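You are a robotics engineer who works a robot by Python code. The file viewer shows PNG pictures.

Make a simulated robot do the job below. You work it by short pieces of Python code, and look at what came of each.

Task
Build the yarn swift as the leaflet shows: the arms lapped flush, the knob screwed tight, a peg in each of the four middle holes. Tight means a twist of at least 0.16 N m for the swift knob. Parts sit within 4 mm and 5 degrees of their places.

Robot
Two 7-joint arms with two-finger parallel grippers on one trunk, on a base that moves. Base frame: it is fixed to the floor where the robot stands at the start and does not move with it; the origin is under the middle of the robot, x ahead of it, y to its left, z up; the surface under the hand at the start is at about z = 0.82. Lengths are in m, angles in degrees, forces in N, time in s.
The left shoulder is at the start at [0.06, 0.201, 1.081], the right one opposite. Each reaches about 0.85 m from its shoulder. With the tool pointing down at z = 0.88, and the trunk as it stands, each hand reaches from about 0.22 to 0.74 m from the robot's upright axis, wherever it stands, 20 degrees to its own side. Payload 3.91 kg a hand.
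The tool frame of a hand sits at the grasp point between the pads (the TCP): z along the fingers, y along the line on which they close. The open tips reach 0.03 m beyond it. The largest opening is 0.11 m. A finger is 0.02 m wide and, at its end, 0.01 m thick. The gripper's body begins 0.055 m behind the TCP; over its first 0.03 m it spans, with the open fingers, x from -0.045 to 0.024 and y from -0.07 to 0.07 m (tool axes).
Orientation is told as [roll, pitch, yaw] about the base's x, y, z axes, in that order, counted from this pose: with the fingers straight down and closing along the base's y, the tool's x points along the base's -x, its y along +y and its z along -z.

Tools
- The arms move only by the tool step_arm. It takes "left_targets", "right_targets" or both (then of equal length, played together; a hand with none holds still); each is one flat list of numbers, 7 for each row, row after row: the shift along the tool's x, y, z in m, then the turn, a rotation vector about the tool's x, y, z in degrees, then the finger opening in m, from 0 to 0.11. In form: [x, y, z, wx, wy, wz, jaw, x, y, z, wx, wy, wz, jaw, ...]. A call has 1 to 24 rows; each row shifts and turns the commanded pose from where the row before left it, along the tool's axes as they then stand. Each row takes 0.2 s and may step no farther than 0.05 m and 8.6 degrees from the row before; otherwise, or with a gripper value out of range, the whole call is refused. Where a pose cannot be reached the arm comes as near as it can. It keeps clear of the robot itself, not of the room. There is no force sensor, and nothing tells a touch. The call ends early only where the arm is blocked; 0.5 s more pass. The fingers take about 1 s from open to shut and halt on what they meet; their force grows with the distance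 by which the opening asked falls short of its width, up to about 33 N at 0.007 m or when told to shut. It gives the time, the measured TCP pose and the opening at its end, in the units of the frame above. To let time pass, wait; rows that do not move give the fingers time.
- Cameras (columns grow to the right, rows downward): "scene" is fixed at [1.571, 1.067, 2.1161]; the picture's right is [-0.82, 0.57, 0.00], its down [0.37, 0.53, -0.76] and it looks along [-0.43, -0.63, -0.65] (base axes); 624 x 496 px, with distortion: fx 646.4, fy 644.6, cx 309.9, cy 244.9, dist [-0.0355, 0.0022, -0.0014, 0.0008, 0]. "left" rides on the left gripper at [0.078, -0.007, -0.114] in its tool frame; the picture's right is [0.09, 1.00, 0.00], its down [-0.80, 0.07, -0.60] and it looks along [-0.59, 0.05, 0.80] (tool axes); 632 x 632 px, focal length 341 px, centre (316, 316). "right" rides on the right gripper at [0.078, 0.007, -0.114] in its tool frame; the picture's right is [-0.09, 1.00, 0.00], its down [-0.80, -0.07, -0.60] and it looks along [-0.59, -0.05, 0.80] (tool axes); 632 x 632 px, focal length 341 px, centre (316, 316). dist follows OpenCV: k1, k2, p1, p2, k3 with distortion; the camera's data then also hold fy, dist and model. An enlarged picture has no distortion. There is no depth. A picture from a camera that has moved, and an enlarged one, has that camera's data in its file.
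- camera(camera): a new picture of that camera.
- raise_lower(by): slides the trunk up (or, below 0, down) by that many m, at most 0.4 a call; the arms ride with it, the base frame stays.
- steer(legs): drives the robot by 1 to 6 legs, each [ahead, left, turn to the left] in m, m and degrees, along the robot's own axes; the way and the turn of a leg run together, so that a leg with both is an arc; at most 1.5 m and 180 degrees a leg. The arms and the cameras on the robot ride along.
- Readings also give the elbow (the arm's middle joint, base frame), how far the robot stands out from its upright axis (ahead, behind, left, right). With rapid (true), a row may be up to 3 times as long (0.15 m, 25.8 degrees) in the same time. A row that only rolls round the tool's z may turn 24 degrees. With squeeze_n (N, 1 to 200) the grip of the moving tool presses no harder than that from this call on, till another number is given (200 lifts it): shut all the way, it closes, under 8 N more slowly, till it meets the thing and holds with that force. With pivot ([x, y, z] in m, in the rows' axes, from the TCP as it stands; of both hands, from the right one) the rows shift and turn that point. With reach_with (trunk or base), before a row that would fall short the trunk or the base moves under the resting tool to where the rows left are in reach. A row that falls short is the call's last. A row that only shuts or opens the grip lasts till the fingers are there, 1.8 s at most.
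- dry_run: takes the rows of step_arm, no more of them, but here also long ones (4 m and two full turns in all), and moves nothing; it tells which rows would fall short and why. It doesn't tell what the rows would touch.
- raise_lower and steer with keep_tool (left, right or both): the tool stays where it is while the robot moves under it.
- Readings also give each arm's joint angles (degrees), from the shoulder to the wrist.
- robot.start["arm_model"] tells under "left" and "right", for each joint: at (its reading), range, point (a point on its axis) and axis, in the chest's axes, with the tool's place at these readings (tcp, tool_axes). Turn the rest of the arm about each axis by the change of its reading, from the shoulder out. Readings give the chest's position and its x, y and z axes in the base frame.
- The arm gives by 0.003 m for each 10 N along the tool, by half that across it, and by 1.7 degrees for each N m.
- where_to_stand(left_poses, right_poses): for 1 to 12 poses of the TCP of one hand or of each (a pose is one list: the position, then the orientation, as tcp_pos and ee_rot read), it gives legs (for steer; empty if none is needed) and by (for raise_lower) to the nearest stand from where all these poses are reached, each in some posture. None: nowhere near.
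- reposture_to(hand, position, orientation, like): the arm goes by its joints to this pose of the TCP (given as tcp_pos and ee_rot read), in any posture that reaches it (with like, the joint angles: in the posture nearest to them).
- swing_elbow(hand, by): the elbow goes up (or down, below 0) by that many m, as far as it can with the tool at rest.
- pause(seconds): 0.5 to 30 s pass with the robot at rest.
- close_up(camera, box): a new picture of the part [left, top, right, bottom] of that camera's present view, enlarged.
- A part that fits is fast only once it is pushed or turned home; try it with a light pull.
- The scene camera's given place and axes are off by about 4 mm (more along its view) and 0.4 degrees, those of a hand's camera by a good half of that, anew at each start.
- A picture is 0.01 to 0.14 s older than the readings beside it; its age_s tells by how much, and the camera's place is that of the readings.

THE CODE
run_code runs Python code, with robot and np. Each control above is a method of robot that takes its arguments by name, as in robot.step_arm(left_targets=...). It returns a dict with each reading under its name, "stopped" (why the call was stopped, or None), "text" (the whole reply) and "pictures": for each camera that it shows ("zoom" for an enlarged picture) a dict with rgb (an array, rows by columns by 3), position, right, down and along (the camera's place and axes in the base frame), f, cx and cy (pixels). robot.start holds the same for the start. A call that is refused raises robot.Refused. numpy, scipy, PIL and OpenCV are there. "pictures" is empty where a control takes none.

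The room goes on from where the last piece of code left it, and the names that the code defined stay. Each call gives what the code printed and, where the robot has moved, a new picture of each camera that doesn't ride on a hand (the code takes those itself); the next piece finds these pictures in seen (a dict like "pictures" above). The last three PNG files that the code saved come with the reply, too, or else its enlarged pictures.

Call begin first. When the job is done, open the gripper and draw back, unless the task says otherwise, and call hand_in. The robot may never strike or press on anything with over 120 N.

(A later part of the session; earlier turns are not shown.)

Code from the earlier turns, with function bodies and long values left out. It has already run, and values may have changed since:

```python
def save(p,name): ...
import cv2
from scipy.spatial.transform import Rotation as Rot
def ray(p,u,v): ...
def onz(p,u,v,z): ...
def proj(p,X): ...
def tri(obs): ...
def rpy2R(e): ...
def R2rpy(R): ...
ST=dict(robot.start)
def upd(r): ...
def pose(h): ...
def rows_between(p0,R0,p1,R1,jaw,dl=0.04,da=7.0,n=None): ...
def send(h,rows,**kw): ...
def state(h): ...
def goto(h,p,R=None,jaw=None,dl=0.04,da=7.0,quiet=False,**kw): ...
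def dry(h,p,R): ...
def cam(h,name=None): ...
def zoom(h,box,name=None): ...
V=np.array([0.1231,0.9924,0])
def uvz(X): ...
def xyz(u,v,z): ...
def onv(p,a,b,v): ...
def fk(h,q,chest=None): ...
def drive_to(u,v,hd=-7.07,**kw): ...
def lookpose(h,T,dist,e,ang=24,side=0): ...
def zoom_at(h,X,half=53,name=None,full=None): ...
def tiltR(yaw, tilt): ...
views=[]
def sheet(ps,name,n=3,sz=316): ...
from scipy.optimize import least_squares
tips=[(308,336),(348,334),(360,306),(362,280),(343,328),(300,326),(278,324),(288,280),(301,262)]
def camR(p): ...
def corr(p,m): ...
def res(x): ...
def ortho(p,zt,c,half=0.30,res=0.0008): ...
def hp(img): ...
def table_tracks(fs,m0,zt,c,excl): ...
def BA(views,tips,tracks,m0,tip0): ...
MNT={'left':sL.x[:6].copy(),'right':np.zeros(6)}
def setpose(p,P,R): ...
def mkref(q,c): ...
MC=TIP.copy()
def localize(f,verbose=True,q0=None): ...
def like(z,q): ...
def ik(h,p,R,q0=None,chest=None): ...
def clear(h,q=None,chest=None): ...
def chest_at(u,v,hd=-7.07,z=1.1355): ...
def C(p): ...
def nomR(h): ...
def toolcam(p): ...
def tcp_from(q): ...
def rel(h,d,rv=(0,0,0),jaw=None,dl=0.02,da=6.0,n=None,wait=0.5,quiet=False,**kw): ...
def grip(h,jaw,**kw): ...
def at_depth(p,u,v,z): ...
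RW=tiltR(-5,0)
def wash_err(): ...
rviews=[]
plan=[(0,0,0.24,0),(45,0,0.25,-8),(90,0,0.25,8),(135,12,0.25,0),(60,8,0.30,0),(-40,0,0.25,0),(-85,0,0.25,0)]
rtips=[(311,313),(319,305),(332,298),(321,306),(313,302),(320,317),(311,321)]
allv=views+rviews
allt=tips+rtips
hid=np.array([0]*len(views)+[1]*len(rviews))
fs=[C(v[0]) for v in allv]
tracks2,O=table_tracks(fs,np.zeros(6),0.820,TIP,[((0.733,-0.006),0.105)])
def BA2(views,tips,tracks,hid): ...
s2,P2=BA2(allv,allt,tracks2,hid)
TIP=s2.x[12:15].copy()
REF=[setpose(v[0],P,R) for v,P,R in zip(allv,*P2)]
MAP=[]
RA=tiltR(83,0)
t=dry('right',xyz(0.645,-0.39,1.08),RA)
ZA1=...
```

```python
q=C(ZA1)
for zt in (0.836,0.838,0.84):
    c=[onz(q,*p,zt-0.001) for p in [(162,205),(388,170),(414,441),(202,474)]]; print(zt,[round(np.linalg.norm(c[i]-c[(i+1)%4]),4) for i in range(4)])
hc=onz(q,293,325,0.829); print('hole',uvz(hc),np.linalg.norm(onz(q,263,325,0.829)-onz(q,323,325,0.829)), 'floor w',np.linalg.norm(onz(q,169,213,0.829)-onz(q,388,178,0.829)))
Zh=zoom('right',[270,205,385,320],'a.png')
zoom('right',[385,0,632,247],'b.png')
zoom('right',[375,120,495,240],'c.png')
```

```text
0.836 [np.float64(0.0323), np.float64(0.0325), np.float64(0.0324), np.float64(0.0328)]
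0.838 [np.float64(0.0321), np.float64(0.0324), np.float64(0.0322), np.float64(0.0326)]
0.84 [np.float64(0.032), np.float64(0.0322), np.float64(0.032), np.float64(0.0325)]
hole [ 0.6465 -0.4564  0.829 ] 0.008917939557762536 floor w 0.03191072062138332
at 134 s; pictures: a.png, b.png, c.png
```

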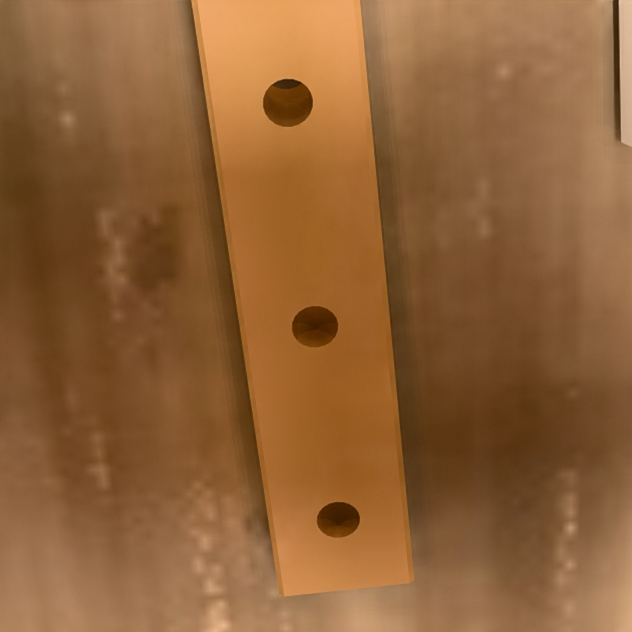

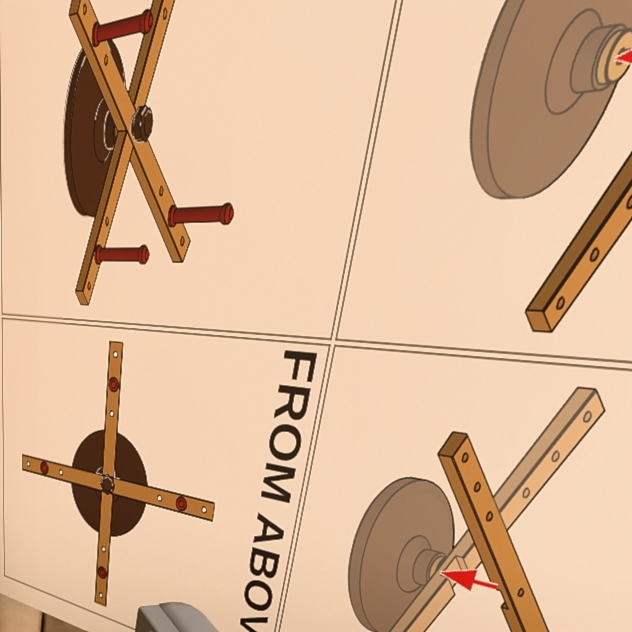

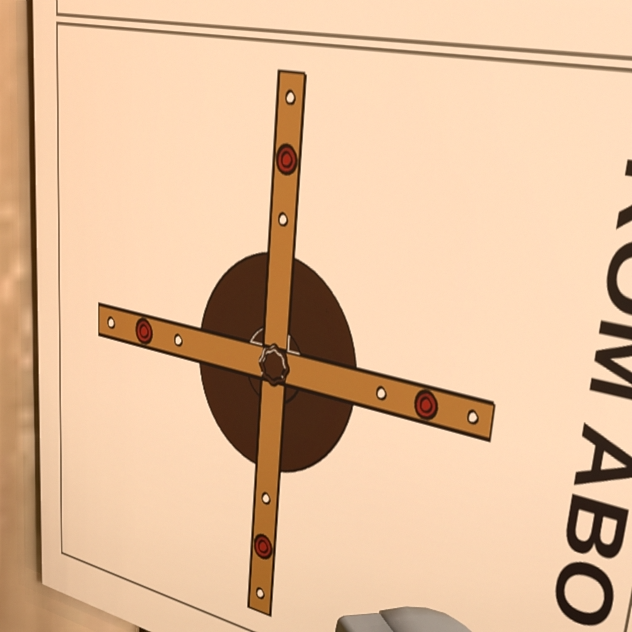

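```python
hs=[onz(C(Zh),*p,0.84) for p in [(288,102.5),(315,327),(338.5,520)]]; hc=onz(C(ZA1),293,325,0.83)
print([np.linalg.norm((h-hc)[:2]).round(4) for h in hs], np.linalg.norm(onz(C(Zh),263,102,.84)-onz(C(Zh),313,102,.84)), np.linalg.norm((onz(C(Zh),347,589,.839)-hc)[:2]))
dA=hs[2]-hc; dA[2]=0; dA/=np.linalg.norm(dA); yawA=np.degrees(np.arctan2(dA[1],dA[0])); print(yawA)
RA=tiltR(yawA,0); G=hc+0.032*dA
goto('right',[G[0],G[1],1.0],RA,jaw=0.06,dl=0.03); print(clear('right'))
goto('right',[G[0],G[1],0.90],RA,dl=0.02); upd(robot.pause(seconds=0.5)); print(clear('right'))
F=cam('right','a.png'); Z=zoom_at('right',hc,half=60,name='b.png',full=F); print(proj(C(Z),hc))
zoom('scene',[210,80,370,230],'c.png')
```

```text
[np.float64(0.1303), np.float64(0.1805), np.float64(0.2305)] 0.009888324497792672 0.25104166553857044
84.99990084415793
right [ 0.591  -0.5013  0.999 ] [-0.2  0.3 85.2] open 0.0605 q [47.1, 42.9, 37.5, 75.5, -47.8, 68.3, -93.2] elbow [0.3012, -0.4598, 1.3219] t 134.8
[0.202 0.195 0.227]
right [ 0.5881 -0.4996  0.8999] [-0.1 -0.3 85.1] open 0.0605 q [48.5, 52.7, 34.0, 76.7, -53.9, 58.4, -90.3] elbow [0.3212, -0.4738, 1.2706] t 136.2
[0.173 0.134 0.223]
[317.7031 306.791 ]
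at 137 s; pictures: scene, a.png, b.png, c.png
```

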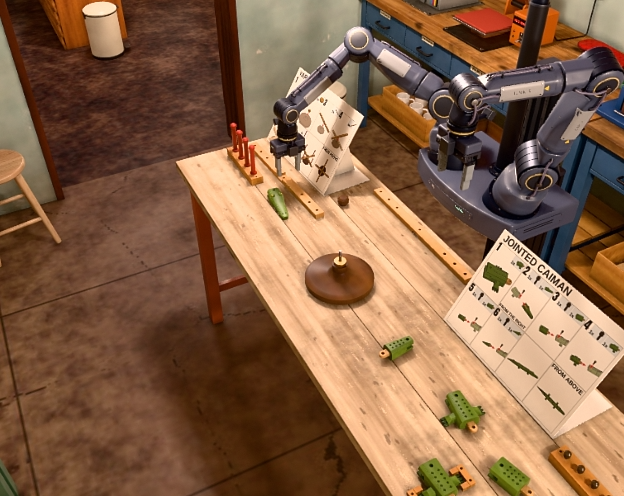

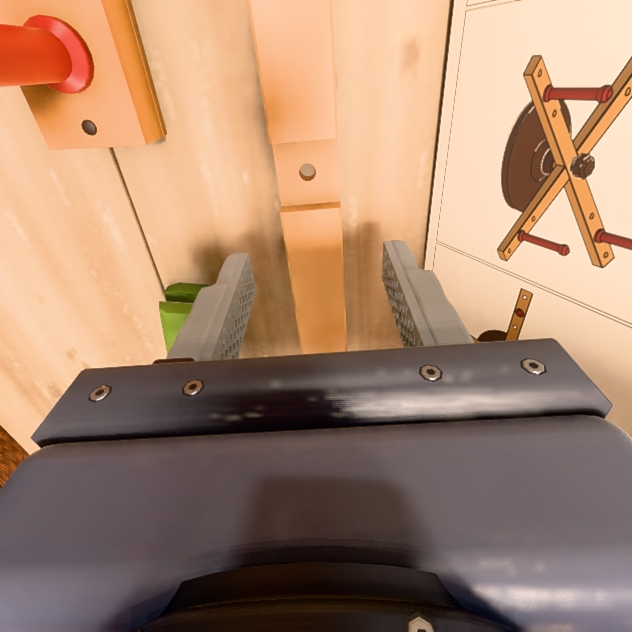

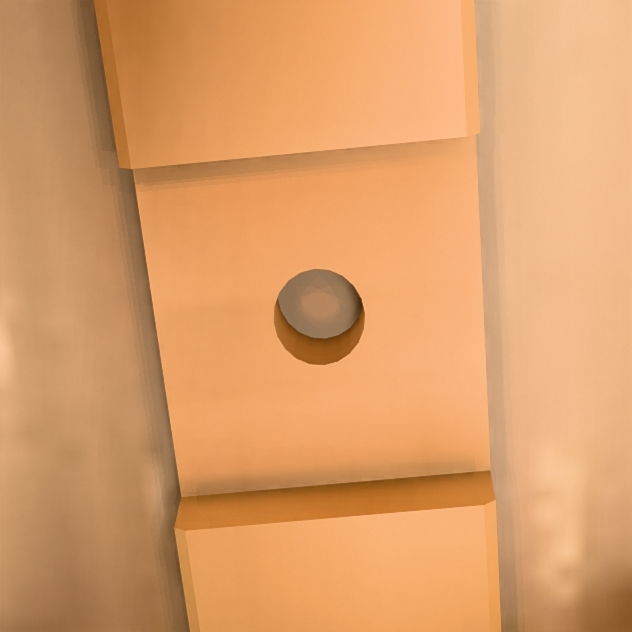

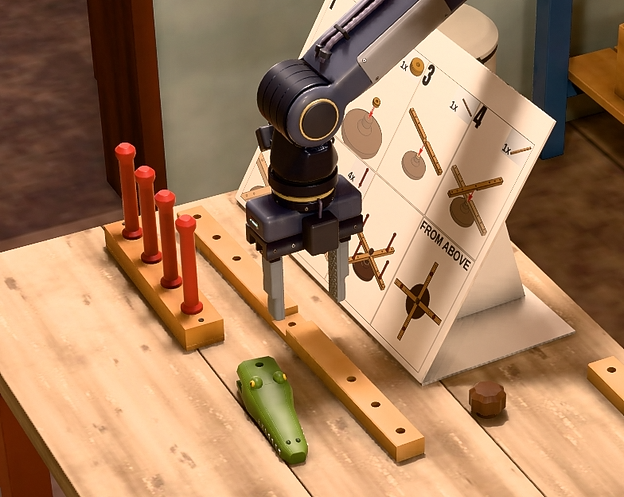

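```python
hc2=onz(C(Z),319.5,317,0.83); T,R=tcp_from(C(F)); w=np.linalg.norm(onz(C(Z),175,528,0.839)-onz(C(Z),495,500,0.839)); print(hc2,T,w)
d=hc2+0.032*dA-T; d[2]=0.8518-(T[2]+0.8999)/2; print(d)
q,e=ik('right',T+d,RA); print(clear('right',q))
rel('right',d,dl=0.012)
grip('right',0.0,squeeze_n=200)
F=cam('right'); ZA0=zoom('right',[245,130,375,260],'a.png')
rel('right',[0,0,0.02],dl=0.005,wait=2)
F=cam('right','b.png'); ZA=zoom('right',[245,130,375,260],'c.png')
```

```text
[ 0.5854 -0.5316  0.83  ] [ 0.5864 -0.4988  0.9005] 0.03176470973704706
[ 0.0018 -0.0009 -0.0484]
[0.15  0.108 0.225]
right [ 0.5892 -0.4995  0.8525] [-0.2 -0.3 85.1] open 0.0605 q [48.0, 58.2, 31.1, 74.6, -56.1, 54.2, -89.7] elbow [0.3374, -0.4804, 1.2396] t 138.7
right [ 0.5895 -0.4995  0.8526] [ 0.  -0.3 85.1] open 0.0316 q [47.9, 58.3, 31.1, 74.3, -56.0, 54.5, -89.8] elbow [0.3322, -0.4786, 1.2382] t 140.3
right [ 0.5904 -0.4996  0.8709] [ 0.1 -0.5 85.1] open 0.0316 q [48.6, 56.5, 33.2, 74.9, -55.8, 56.8, -89.9] elbow [0.328, -0.4815, 1.2472] t 143.8
at 144 s; pictures: scene, a.png, b.png, c.png
```

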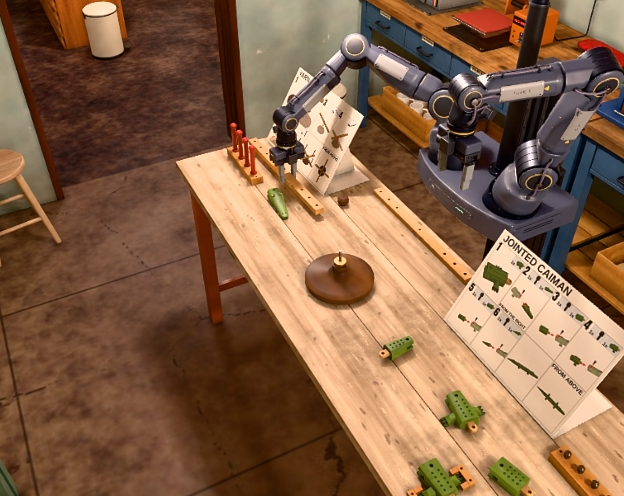

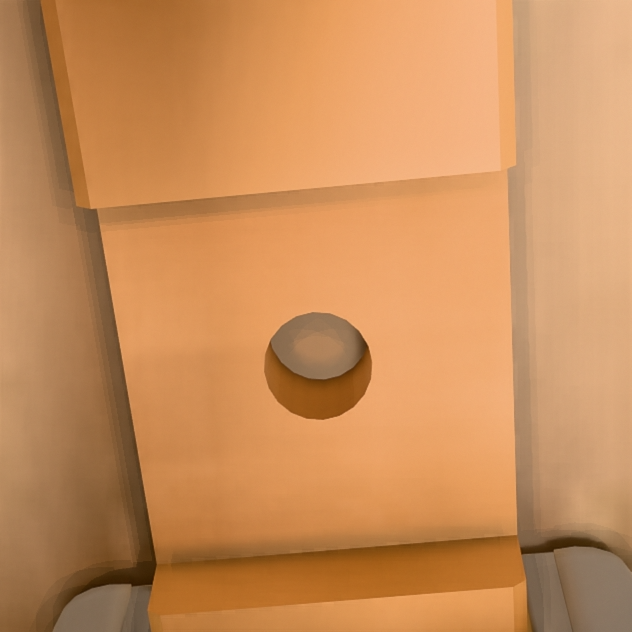

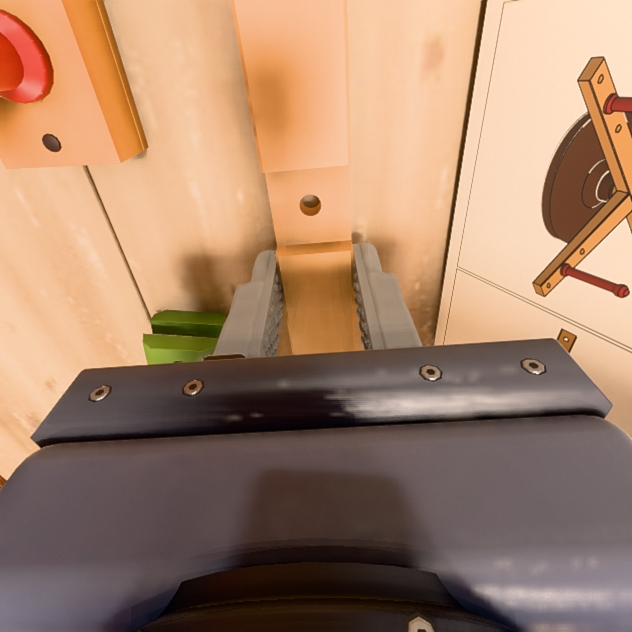

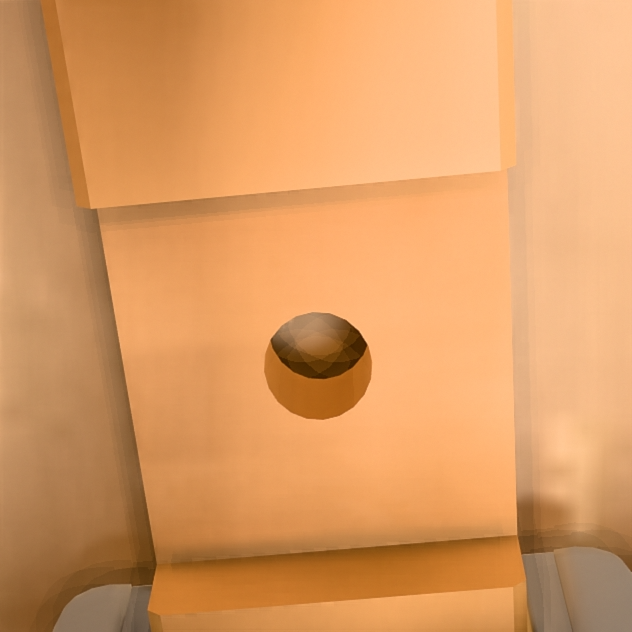

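```python
def fit_floor(Zp,up,L,Rr,hole,w=0.032):
    t=toolcam(Zp)
    def onp(px,c):
        o,d=ray(t,*px); return o+d*(c-o@up)/(d@up)
    def wid(c):
        a,b=[onp(p,c) for p in L]; e=(b-a)/np.linalg.norm(b-a); return [np.linalg.norm(np.cross(onp(p,c)-a,e)) for p in Rr],e
    c=-0.02
    for i in range(5):
        ww,e=wid(c); h=t['position']@up-c; c-=h*(w/np.mean(ww)-1)
    return onp(hole,c),e,ww
T,R=tcp_from(C(ZA0)); upA=R.T@np.array([0,0,1.]); print(upA,T)
hA,eA,ww=fit_floor(ZA0,upA,[(97,209),(156,564)],[(507,171),(517,535)],(318,366)); print(hA,eA,ww,(T+R@hA))
goto('right',[0.590,-0.4996,1.03],RA,dl=0.012); print(clear('right'))
if ST['right_opening']>0.028:
    goto('right',xyz(0.70,-0.10,1.03),RA,dl=0.015)
F=cam('right','a.png')
```

```text
[-0.0061 -0.0004 -1.    ] [ 0.5883 -0.5002  0.8525]
[0.0319 0.0002 0.0222] [-1.     -0.0041  0.0061] [np.float64(0.03196179981097554), np.float64(0.032038200189024466)] [ 0.5854 -0.5319  0.8301]
right [ 0.5884 -0.4993  1.0321] [ 0.2  0.3 84.6] open 0.0316 q [47.1, 40.3, 39.6, 74.5, -46.7, 72.5, -93.2] elbow [0.2923, -0.45, 1.3325] t 146.9
[0.209 0.213 0.225]
right [ 0.6824 -0.1856  1.0297] [-0.5  0.1 85.1] open 0.0316 q [9.8, 52.6, 37.9, 76.5, -51.4, 73.6, -53.1] elbow [0.422, -0.3413, 1.3225] t 152.4
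at 152 s; pictures: scene, a.png
```

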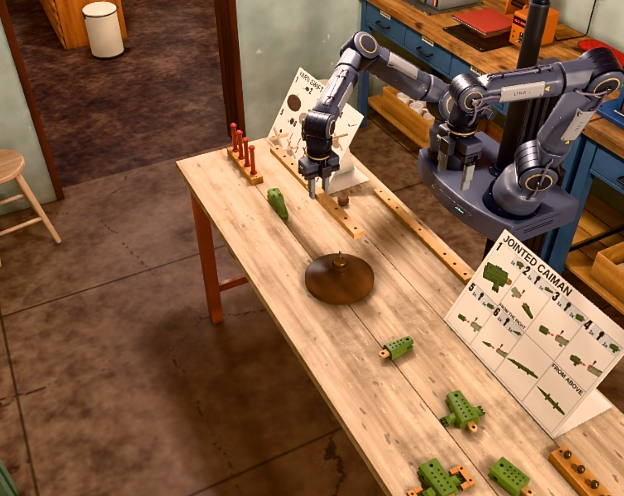

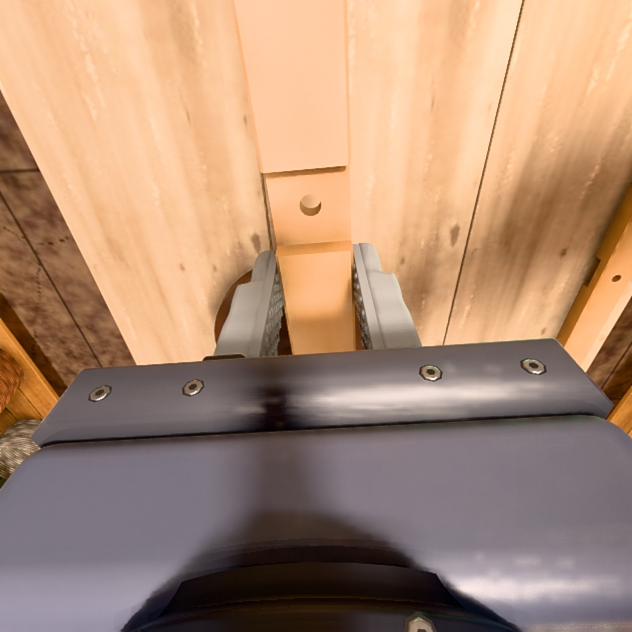

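```python
def Rfor(up,e,yaw):
    e=e-up*(e@up); e=e/np.linalg.norm(e); A=np.c_[e,np.cross(up,e),up]; return Rot.from_euler('z',yaw,degrees=True).as_matrix()@A.T
def maskheld(poly): 
    pass
def herr(h,pt,up,e,target,verbose=True):
    F=cam(h); q=localize(F,verbose); T,R=tcp_from(q); err=T+R@pt-target; u=R@up; ee=R@e
    tilt=np.degrees(np.cross(u,[0,0,1.])); yaw=np.degrees(np.arctan2(ee[1],ee[0]))
    print('err mm',(err*1000).round(2),'tilt fix',tilt.round(2),'yaw',round(yaw,2)); return err,tilt,yaw,F,q
RA2=Rfor(upA,eA,38); print(R2rpy(RA2))
P=TIP+[0,0,0.028]-RA2@hA
print(dry('right',P+[0,0,0.04],RA2))
goto('right',P+[0,0,0.04],RA2,dl=0.015,da=3.5)
goto('right',P,RA2,dl=0.01); upd(robot.pause(seconds=0.5))
err,tilt,yaw,F,q=herr('right',hA,upA,eA,TIP); save(F,'a.png')
Z=zoom('right',[245,130,375,260],'b.png'); print(proj(like(Z,q),TIP))
```

```text
[-0.0209 -0.3517 38.2333]
every row is in reach
right [0.7558 0.0144 1.0256] [-0.1 -0.2 38.5] open 0.0316 q [-20.4, 76.6, 29.2, 35.3, -45.9, 85.0, -5.2] elbow [0.4932, -0.1548, 1.2575] t 156.4
right [0.7602 0.0147 0.9867] [-0.1 -0.2 38.5] open 0.0316 q [-19.1, 79.4, 28.1, 36.3, -46.2, 81.0, -5.0] elbow [0.4999, -0.1577, 1.2429] t 157.6
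loc n 62 d mm [-0.2161  0.5066  1.1544] deg [-0.0814 -0.0629  0.0623] rms 0.108
err mm [ 1.65  0.57 29.29] tilt fix [ 0.28 -0.08  0.  ] yaw 38.21
[326.3462 246.4255]
at 158 s; pictures: scene, a.png, b.png
```

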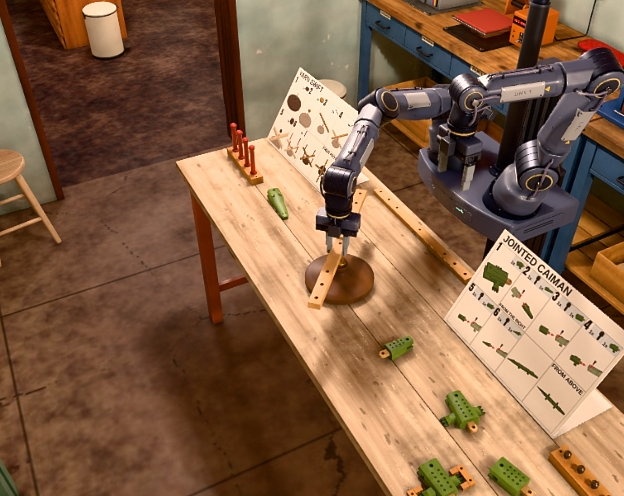

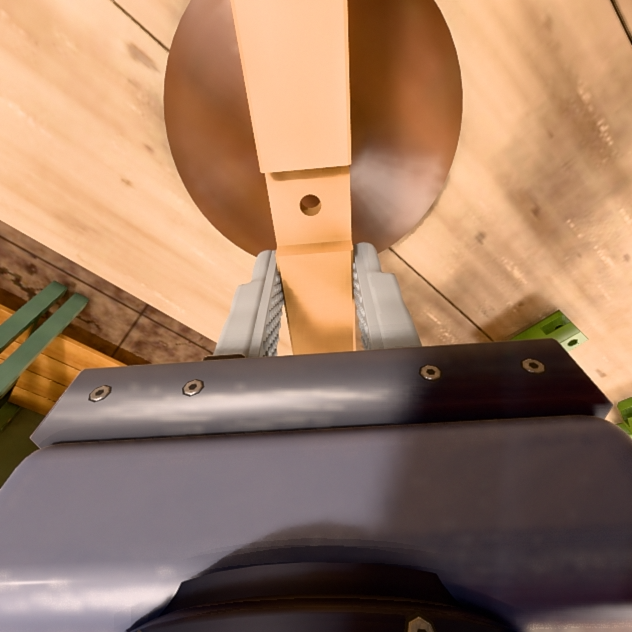

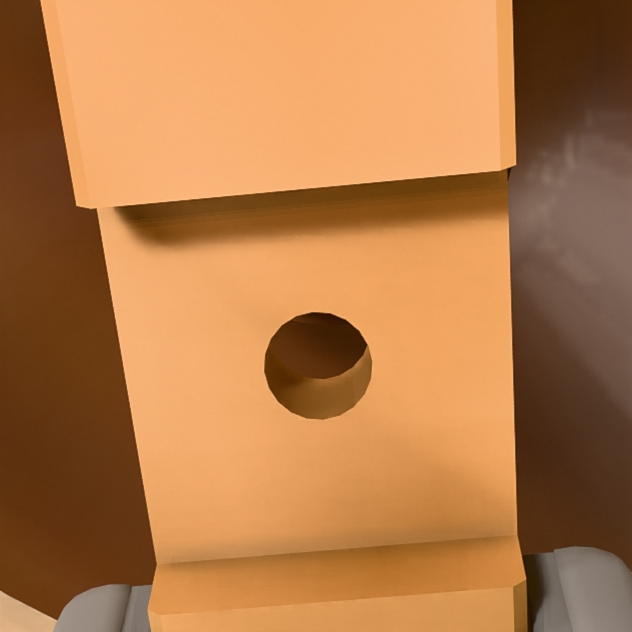

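```python
def relp(h,d,rv,pt,**kw):
    p,R=pose(h); r=R@pt; dR=Rot.from_rotvec(np.radians(rv)).as_matrix()
    return rel(h,np.array(d)+r-dR@r,rv,quiet=True,**kw)
def servo(h,pt,up,e,target,yaw0=None,tol=0.00035,n=4,gain=0.9,tolz=0.0008):
    for i in range(n+1):
        err,tilt,yaw,F,q=herr(h,pt,up,e,target,verbose=(i==0))
        dy=0 if yaw0 is None else (yaw0-yaw+180)%360-180
        if i==n or (np.linalg.norm(err[:2])<tol and abs(err[2])<tolz and abs(dy)<0.15 and np.linalg.norm(tilt)<0.25): break
        rv=np.array([tilt[0],tilt[1],0])*(np.linalg.norm(tilt)>0.15)+[0,0,dy*(abs(dy)>0.08)]
        relp(h,-err*gain,rv,pt,dl=0.005)
    return err,tilt,yaw,F,q
err,tilt,yaw,F,q=servo('right',hA,upA,eA,TIP+[0,0,0.0125])
Z=zoom('right',[280,175,340,235],'a.png'); print(proj(like(Z,q),TIP))
zoom('scene',[298,222,382,305],'b.png')
```

```text
loc n 61 d mm [-0.0727  0.5799  1.1839] deg [-0.052  -0.0591  0.0624] rms 0.086
err mm [ 1.73  0.61 16.8 ] tilt fix [ 0.29 -0.11  0.  ] yaw 38.21
err mm [-0.14 -0.34  2.02] tilt fix [-0.16  0.23  0.  ] yaw 37.74
err mm [ 0.08 -0.21  0.19] tilt fix [-0.1  -0.17  0.  ] yaw 37.74
[327.7563 215.8288]
at 161 s; pictures: scene, a.png, b.png
```

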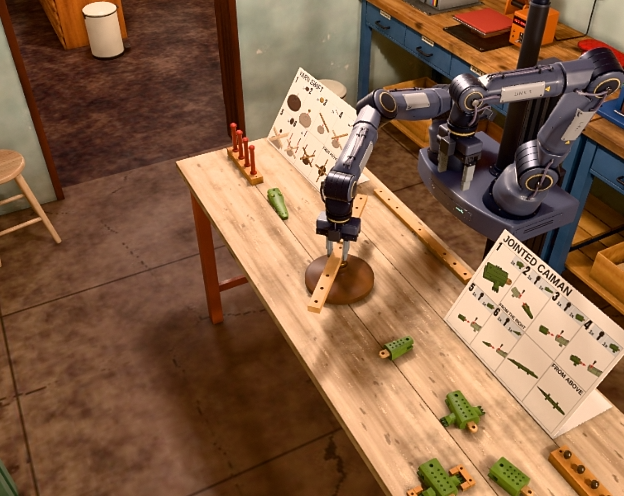

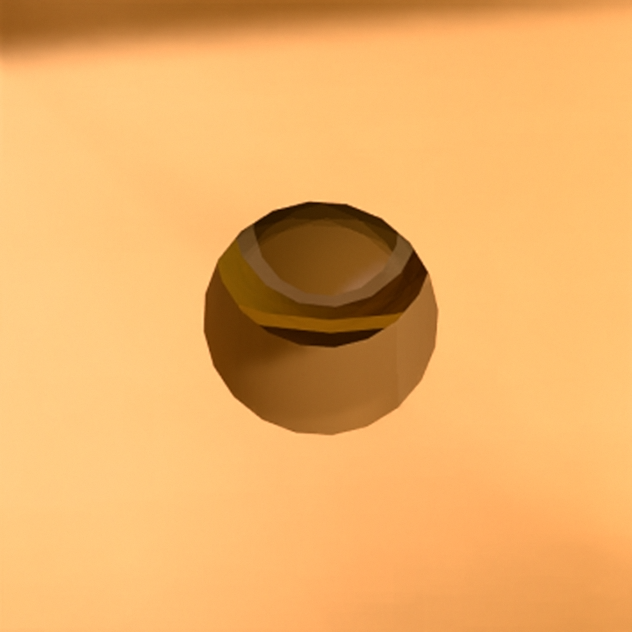

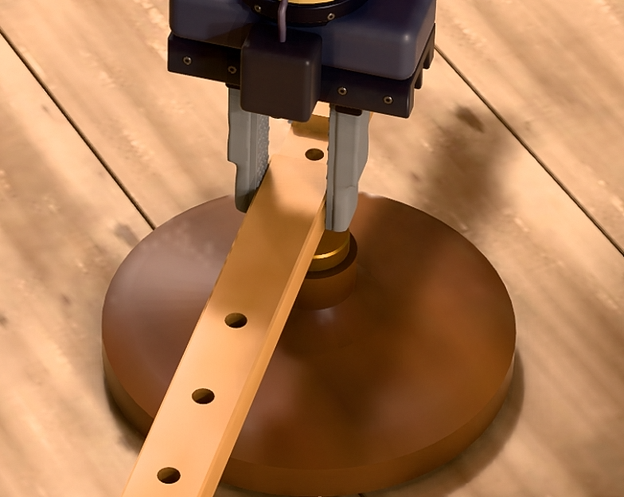

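```python
e38=np.array([np.cos(np.radians(38)),np.sin(np.radians(38)),0])
rel('right',0.0003*e38+[0,0.0001,-0.010],dl=0.002)
err,tilt,yaw,F,q=herr('right',hA,upA,eA,TIP)
Z=zoom('right',[245,130,375,260],'a.png'); print(proj(like(Z,q),TIP))
```

```text
right [0.7586 0.0134 0.9619] [ 0.5  0.2 38. ] open 0.0316 q [-18.3, 81.4, 27.4, 36.7, -46.0, 78.7, -4.6] elbow [0.5011, -0.1589, 1.2285] t 162.7
loc n 48 d mm [ 0.183   0.8671 -0.4816] deg [ 0.0707 -0.0231  0.0328] rms 0.096
err mm [0.76 0.2  2.89] tilt fix [-0.02 -0.5   0.  ] yaw 37.75
[320.968 345.644]
at 163 s; pictures: scene, a.png
```

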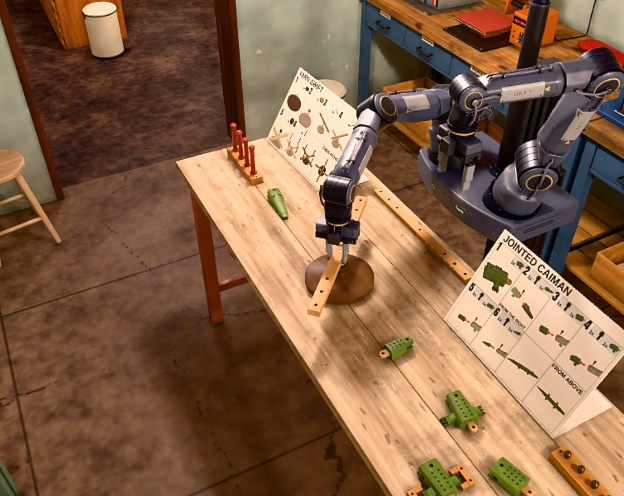

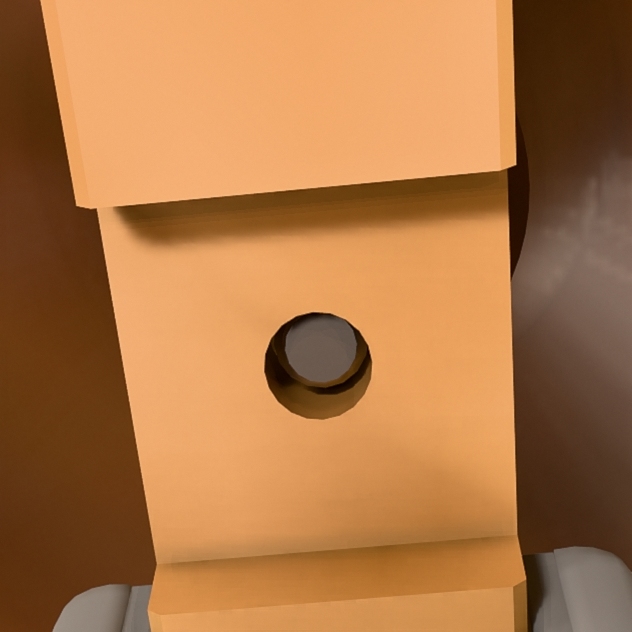

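```python
tg=TIP+0.0003*e38
for zf in (0.928,0.918,0.9108):
    err,tilt,yaw,F,q=herr('right',hA,upA,eA,np.array([tg[0],tg[1],zf]),verbose=False)
    relp('right',-err*[0.6,0.6,1],tilt*0.5,hA,dl=0.003)
err,tilt,yaw,F,q=herr('right',hA,upA,eA,np.array([tg[0],tg[1],0.910])); state('right')
Z=zoom('right',[245,130,375,260],'a.png'); print(proj(like(Z,q),TIP))
zoom('scene',[298,222,382,305],'b.png')
```

```text
err mm [ 0.54  0.01 12.15] tilt fix [-0.03 -0.5   0.  ] yaw 37.75
err mm [ 0.96 -0.38 13.69] tilt fix [ 0.06 -0.07  0.  ] yaw 37.74
err mm [-0.06  0.41  2.75] tilt fix [-0.1   0.04  0.  ] yaw 37.77
loc n 28 d mm [0.2604 1.8662 0.6318] deg [ 0.0233 -0.0133  0.0122] rms 0.13
err mm [0.07 0.29 1.67] tilt fix [-0.05  0.04  0.  ] yaw 37.75
right [0.7588 0.012  0.9325] [ 0.1 -0.5 38. ] open 0.0316 q [-17.4, 82.9, 26.5, 38.6, -46.6, 74.6, -3.8] elbow [0.5024, -0.1586, 1.2186] t 167.5
[311.1334 483.0452]
at 167 s; pictures: scene, a.png, b.png
```

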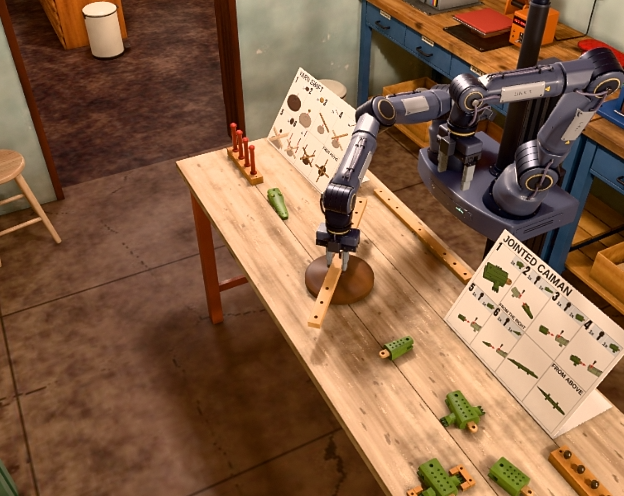

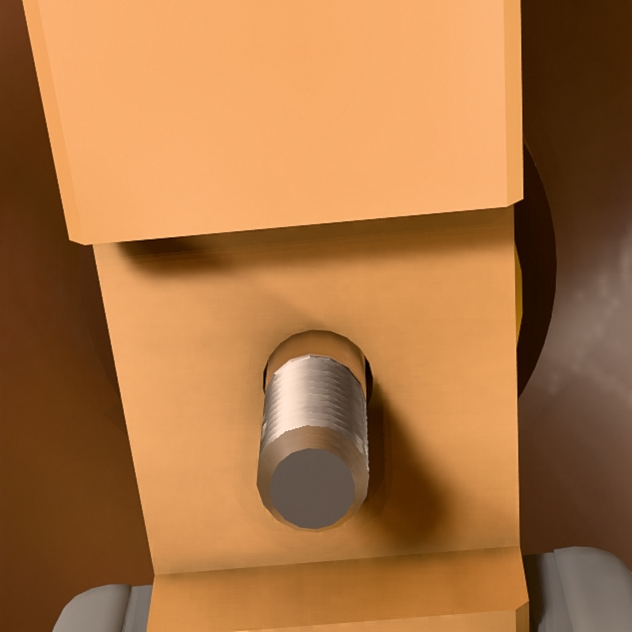

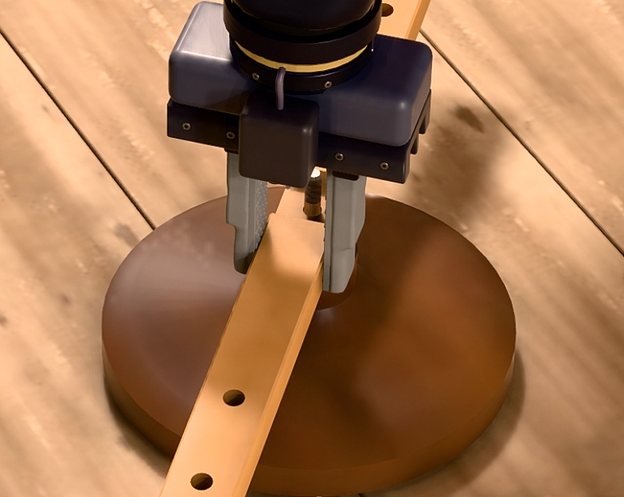

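```python
def pnp(p,obj,px,R0,t0):
    obj=np.array(obj,float);px=np.array(px,float)
    def res(x):
        R=Rot.from_rotvec(x[3:]).as_matrix()@R0; return np.array([proj(p,R@o+t0+x[:3]) for o in obj]).ravel()-px.ravel()
    s=least_squares(res,np.zeros(6),x_scale=0.001); return t0+s.x[:3],Rot.from_rotvec(s.x[3:]).as_matrix()@R0,s.fun.round(1)
# arm frame: x toward the fingers side, y to picture right, z up ; origin hole on notch floor
objA=[(-0.0162,-0.015,0.01),(-0.0162,0.015,0.01),(-0.0162,-0.016,0.009),(-0.0162,0.016,0.009),(0.0162,-0.016,0),(0.0162,0.016,0),(0.0162,0.016,0.009),(0,0,0)]
Rz38=Rot.from_euler('z',38,degrees=True).as_matrix()
t,R,r=pnp(like(Z,q),objA,[(85,245),(507,207),(69,240),(524,199),(153,574),(520,546),(528,601),(318,383)],Rz38,np.array([TIP[0],TIP[1],0.912])); print(t,Rot.from_matrix(R).as_euler('xyz',degrees=True),r)
t,R,r=pnp(C(ZA0),objA,[(91,209),(499,171),(77,206),(516,166),(156,564),(517,535),(526,581),(318,366)],Rot.from_euler('z',85,degrees=True).as_matrix(),np.array([0.585,-0.532,0.83])); print(t,Rot.from_matrix(R).as_euler('xyz',degrees=True),r)
Zs=zoom('scene',[270,185,410,335],'a.png')
```

```text
[ 0.7335 -0.0058  0.9152] [ 0.3558  4.973  37.7966] [-2.4 -0.8  2.4 -0.7  1.3  0.2 -1.4  1.   1.4  0.1 -1.  -0.3  0.  -0.4 -0.2  0.8]
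[ 0.5854 -0.5316  0.8296] [ 0.483  -0.7814 84.9184] [-2.  -0.6  2.8 -0.2  0.4  0.2 -1.3  0.4  1.1 -0.3 -0.2  0.4 -0.9 -1.6  0.2  1.7]
at 167 s; pictures: a.png
```

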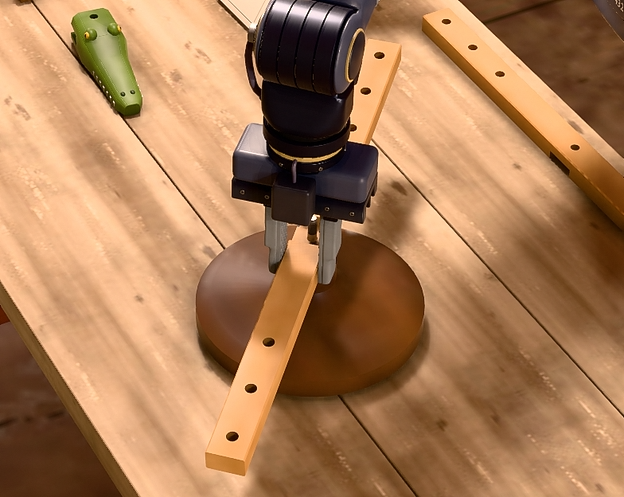

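```python
T,Rt=tcp_from(q); t=np.array([0.7335,-0.0058,0.9152]); R=Rot.from_euler('xyz',[0,5.5,37.8],degrees=True).as_matrix()
hA=Rt.T@(t-T); upA=Rt.T@R[:,2]; eA=Rt.T@R[:,0]; print(hA,upA)
err,tilt,yaw,F,q=herr('right',hA,upA,eA,np.array([TIP[0],TIP[1],0.915]))
relp('right',[0,0,0],tilt,hA,da=1.0)
err,tilt,yaw,F,q=herr('right',hA,upA,eA,np.array([TIP[0],TIP[1],0.910]))
Z=zoom('right',[245,130,375,260],'a.png'); print(proj(like(Z,q),TIP))
Zs=zoom('scene',[270,185,410,335],'b.png')
```

```text
[0.0317 0.0002 0.0187] [-0.103  -0.0004 -0.9947]
loc n 28 d mm [0.1928 1.9143 0.6271] deg [ 0.0158 -0.0257  0.0097] rms 0.134
err mm [0.44 0.65 0.2 ] tilt fix [ 3.37 -4.33  0.  ] yaw 37.79
loc n 26 d mm [0.2844 1.2274 0.1358] deg [ 0.0333  0.058  -0.0465] rms 0.1
err mm [-0.2   0.03  4.62] tilt fix [-0.   -0.26  0.  ] yaw 37.91
[316.9011 525.5323]
at 169 s; pictures: scene, a.png, b.png
```

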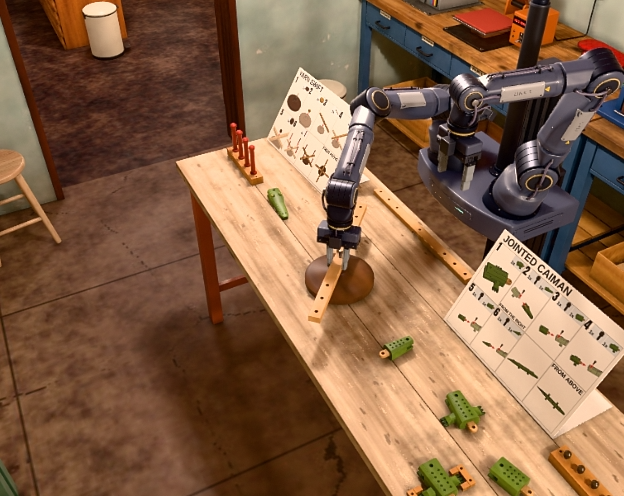

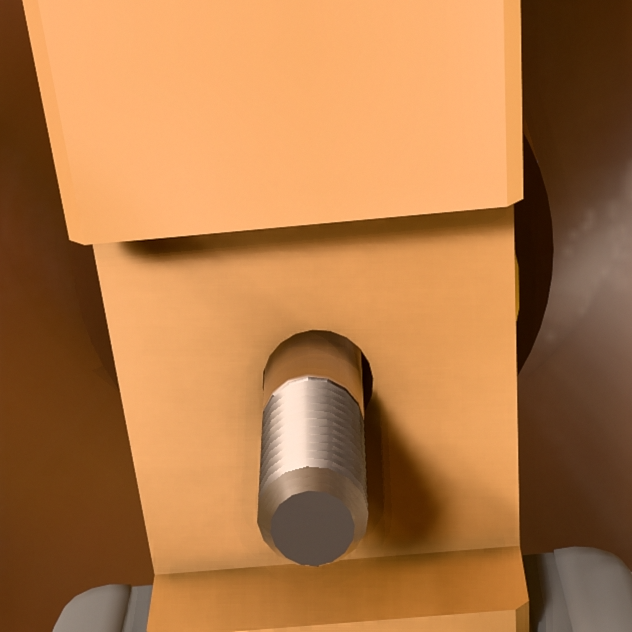

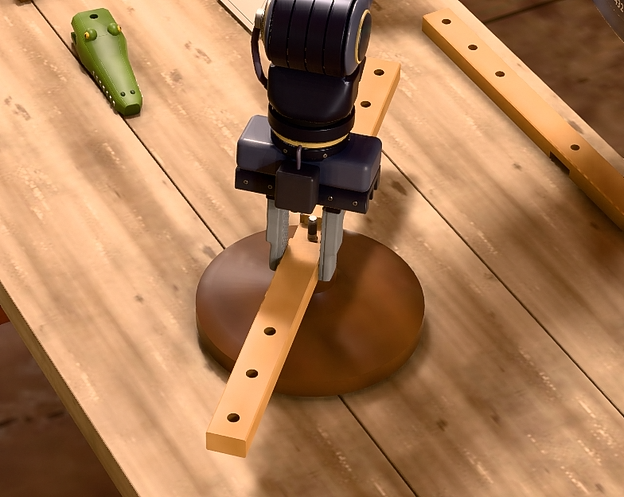

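```python
rel('right',[0.0003,-0.0003,0],quiet=True)
rel('right',[0,0,-0.004],dl=0.001)
err,tilt,yaw,F,q=herr('right',hA,upA,eA,np.array([TIP[0],TIP[1],0.910]))
Z=zoom('right',[245,130,375,260],'a.png'); print(proj(like(Z,q),TIP))
```

```text
right [0.7563 0.0113 0.932 ] [ 0.1 -5.9 38. ] open 0.0316 q [-13.8, 79.2, 28.8, 48.2, -49.8, 66.6, -0.1] elbow [0.5062, -0.1859, 1.2329] t 171.9
loc n 26 d mm [1.94   0.7574 0.6035] deg [0.0272 0.014  0.0641] rms 0.116
err mm [ 0.05 -0.61  1.21] tilt fix [-0.06 -0.26  0.  ] yaw 37.92
[326.9676 552.017 ]
at 172 s; pictures: scene, a.png
```

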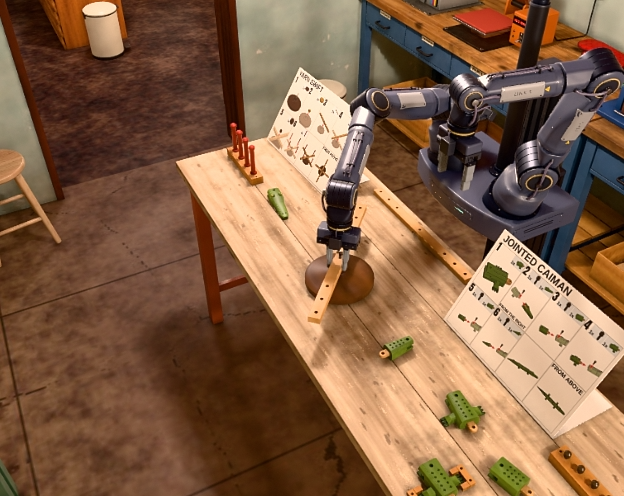

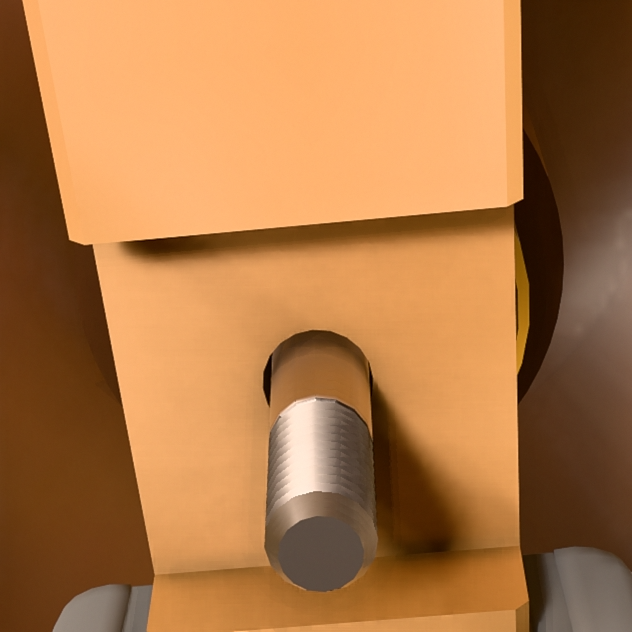

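```python
rel('right',[0,0.0002,-0.0007],dl=0.001)
grip('right',0.06)
rel('right',[0,0,0.09],dl=0.02)
F=cam('right','a.png'); q=localize(F); Z=zoom_at('right',TIP-[0,0,0.02],half=55,name='b.png',full=F); print(proj(like(Z,q),TIP))
Zs=zoom('scene',[270,185,410,335],'c.png')
```

```text
right [0.7564 0.0102 0.9311] [ 0.1 -5.8 38. ] open 0.0316 q [-13.9, 79.3, 28.8, 48.2, -49.8, 66.5, -0.1] elbow [0.5041, -0.1844, 1.231] t 173.0
right [0.7562 0.0097 0.9313] [ 0.2 -5.8 38. ] open 0.0596 q [-13.8, 79.3, 28.8, 48.1, -49.8, 66.6, -0.1] elbow [0.5027, -0.1828, 1.2338] t 174.5
right [0.756  0.01   1.0218] [ 0.1 -5.6 38.1] open 0.0596 q [-16.8, 72.1, 30.0, 45.7, -46.2, 75.5, -1.9] elbow [0.4855, -0.1839, 1.2765] t 176.4
loc n 106 d mm [-0.3161  0.1536 -0.7536] deg [ 0.0123  0.0549 -0.0021] rms 0.098
[315.3765 377.7407]
at 176 s; pictures: scene, a.png, b.png, c.png
```

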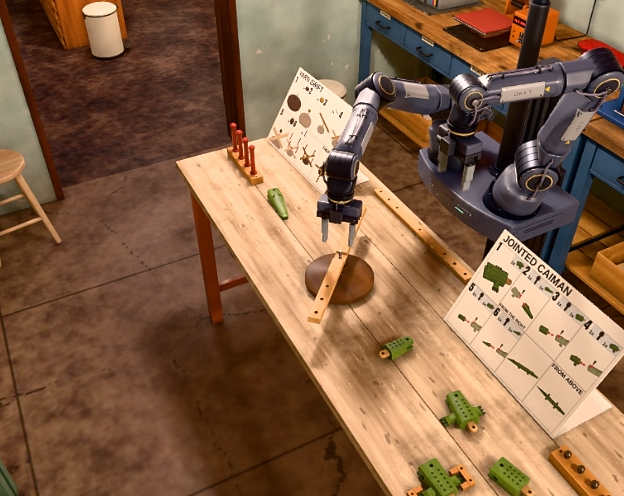

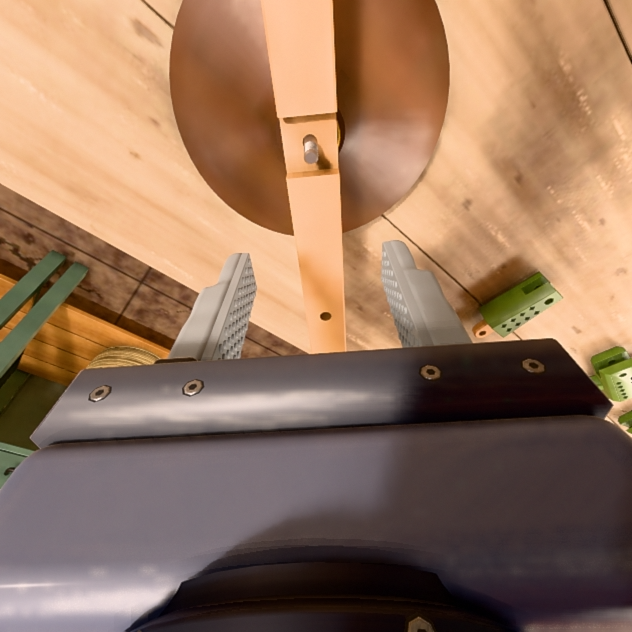

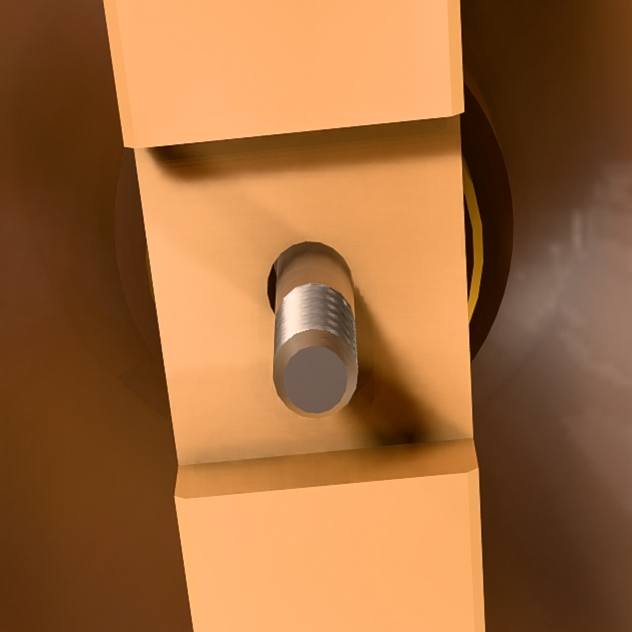

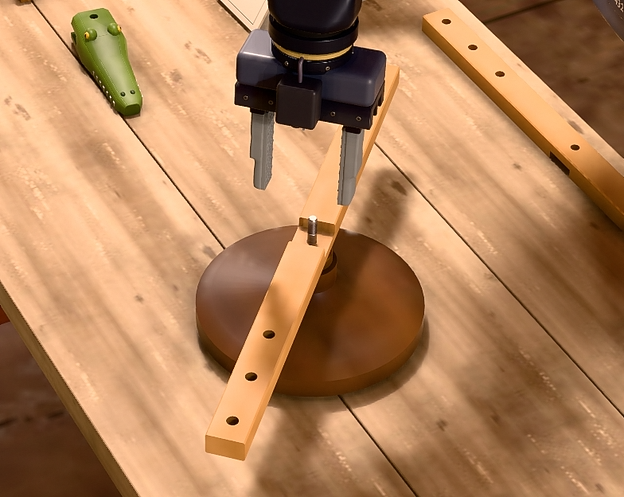

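```python
Zq=like(Z,q)
t,R,r=pnp(Zq,objA+[(0.0162,-0.016,0.009)],[(134,148),(450,117),(123,146),(464,112),(178,465),(473,439),(478,467),(310,288),(174,495)],Rz38,np.array([TIP[0],TIP[1],0.91])); print(t,Rot.from_matrix(R).as_euler('xyz',degrees=True),r)
Zh=zoom('right',[300,290,352,342]); g=cv2.GaussianBlur(np.asarray(Zh['rgb'])[...,0].astype(np.float32),(0,0),2); m=g<0.75*np.median(g); n,lab,st,ce=cv2.connectedComponentsWithStats(m.astype(np.uint8)); k=1+np.argmin(np.linalg.norm(ce[1:]-316,axis=1)); print(st[k],ce[k])
hA1=onz(like(Zh,q),*(ce[k]+0.5),0.92); cA=onz(Zq,310,288,0.91); d=hA1-cA; yawA2=np.degrees(np.arctan2(d[1],d[0])); print(cA-TIP,np.linalg.norm(d[:2]),yawA2)
goto('right',[0.66,-0.15,1.2],tiltR(20,0),jaw=0.08)
goto('right',xyz(0.52,-0.28,1.25),tiltR(-7,0))
r=drive_to(0.04,-0.06,-7.07); state('left')
RB=tiltR(-97.5,0)
for z in (1.05,0.85):
    qq,e=ik('left',xyz(0.395,-0.016,z),RB,[-40,40,0,100,-20,50,-60]); print(qq.round(0),round(e,2),clear('left',qq))
print(dry('left',xyz(0.395,-0.03,1.08),RB))
```

```text
[ 0.733  -0.007   0.9106] [ 0.6358 -0.6514 37.9971] [-0.9 -0.1  2.3 -1.1  0.4  0.5 -1.4  0.5  0.5 -0.1 -0.  -0.9 -0.6  0.2  0.3  1.5 -0.8 -0.4]
[  239   265   145   109 12341] [310.6436 318.9028]
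[-0.     -0.0006 -0.0273] 0.1305088200312043 37.99457253650173
right [ 0.66   -0.1485  1.1963] [ 0.  -0.4 20.3] open 0.0795 q [-5.1, 39.5, 31.2, 65.9, -36.2, 90.5, 7.6] elbow [0.3799, -0.2973, 1.3966] t 178.4
right [ 0.4799 -0.3434  1.2524] [ 0.   0.1 -7.3] open 0.0795 q [21.8, 1.2, 23.7, 90.3, -20.7, 89.3, 2.1] elbow [0.1661, -0.3133, 1.4625] t 180.9
robot [ 0.0406 -0.0652  0.    ] -7.2
left [0.4243 0.107  1.2384] [ 0.1 -0.1 -6.5] open 0.0804 q [-31.3, 1.9, -16.6, 97.6, -18.9, 86.0, 17.6] elbow [0.1397, 0.2348, 1.4655] t 182.8
[-38.  28.  -8. 115. -18.  49. -46.] 0.0 [0.368 0.34  0.295]
[-36.  61. -16. 116. -16.  14. -48.] 0.0 [0.357 0.296 0.296]
every row is in reach
at 183 s; pictures: scene, 335_zoom.png
```

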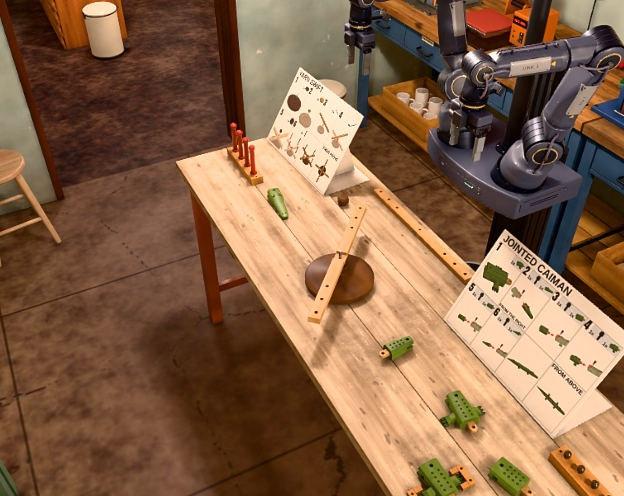

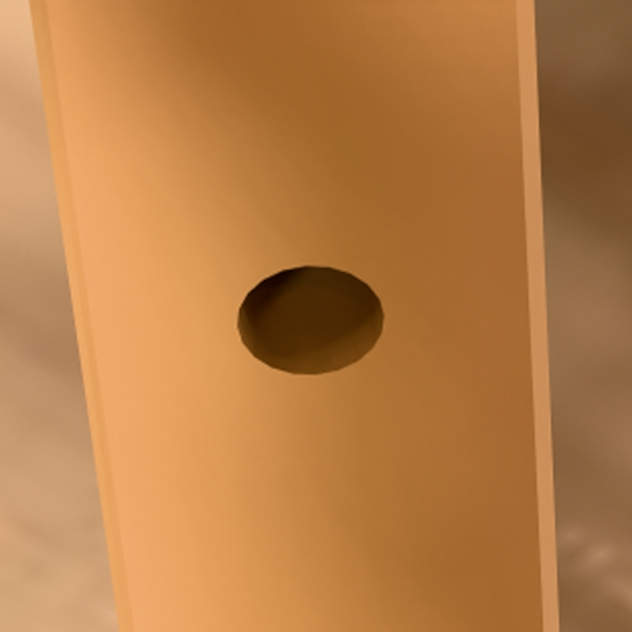

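```python
goto('left',xyz(0.395,0.0,1.05),RB,jaw=0.06); upd(robot.pause(seconds=0.5))
FB=cam('left','a.png'); B0=np.array([0.3943,-0.0341,0.84])
def blob(h,F,X,q=None,half=26,thr=0.8):
    z=zoom_at(h,X,half=half,full=F); zq=like(z,q) if q is not None else C(z); c=proj(zq,X)
    g=cv2.GaussianBlur(np.asarray(z['rgb']).astype(np.float32).mean(2),(0,0),2); m=g<thr*np.median(g)
    n,lab,st,ce=cv2.connectedComponentsWithStats(m.astype(np.uint8)); k=1+np.argmin(np.linalg.norm(ce[1:]-c,axis=1)+1000*(st[1:,4]<500))
    cn=max(cv2.findContours((lab==k).astype(np.uint8),cv2.RETR_EXTERNAL,cv2.CHAIN_APPROX_NONE)[0],key=len); hull=cv2.convexHull(cn); M=cv2.moments(hull)
    px=np.array([M['m10'],M['m01']])/M['m00']+0.5; im=np.asarray(z['rgb']).astype(np.uint8).copy(); cv2.polylines(im,[hull],True,(0,255,0),1)
    return onz(zq,*px,X[2]),im,(zq,px)
ZB1=zoom_at('left',B0,name='b.png',full=FB); ZB2=zoom_at('left',B0-0.18*V,half=70,name='c.png',full=FB)
```

```text
left [ 0.3914 -0.0489  1.05  ] [  0.    0.2 -97.3] open 0.0604 q [-31.0, 26.3, -1.4, 116.3, -22.1, 49.9, -44.3] elbow [0.2442, 0.1453, 1.4556] t 186.2
at 187 s; pictures: scene, a.png, b.png, c.png
```

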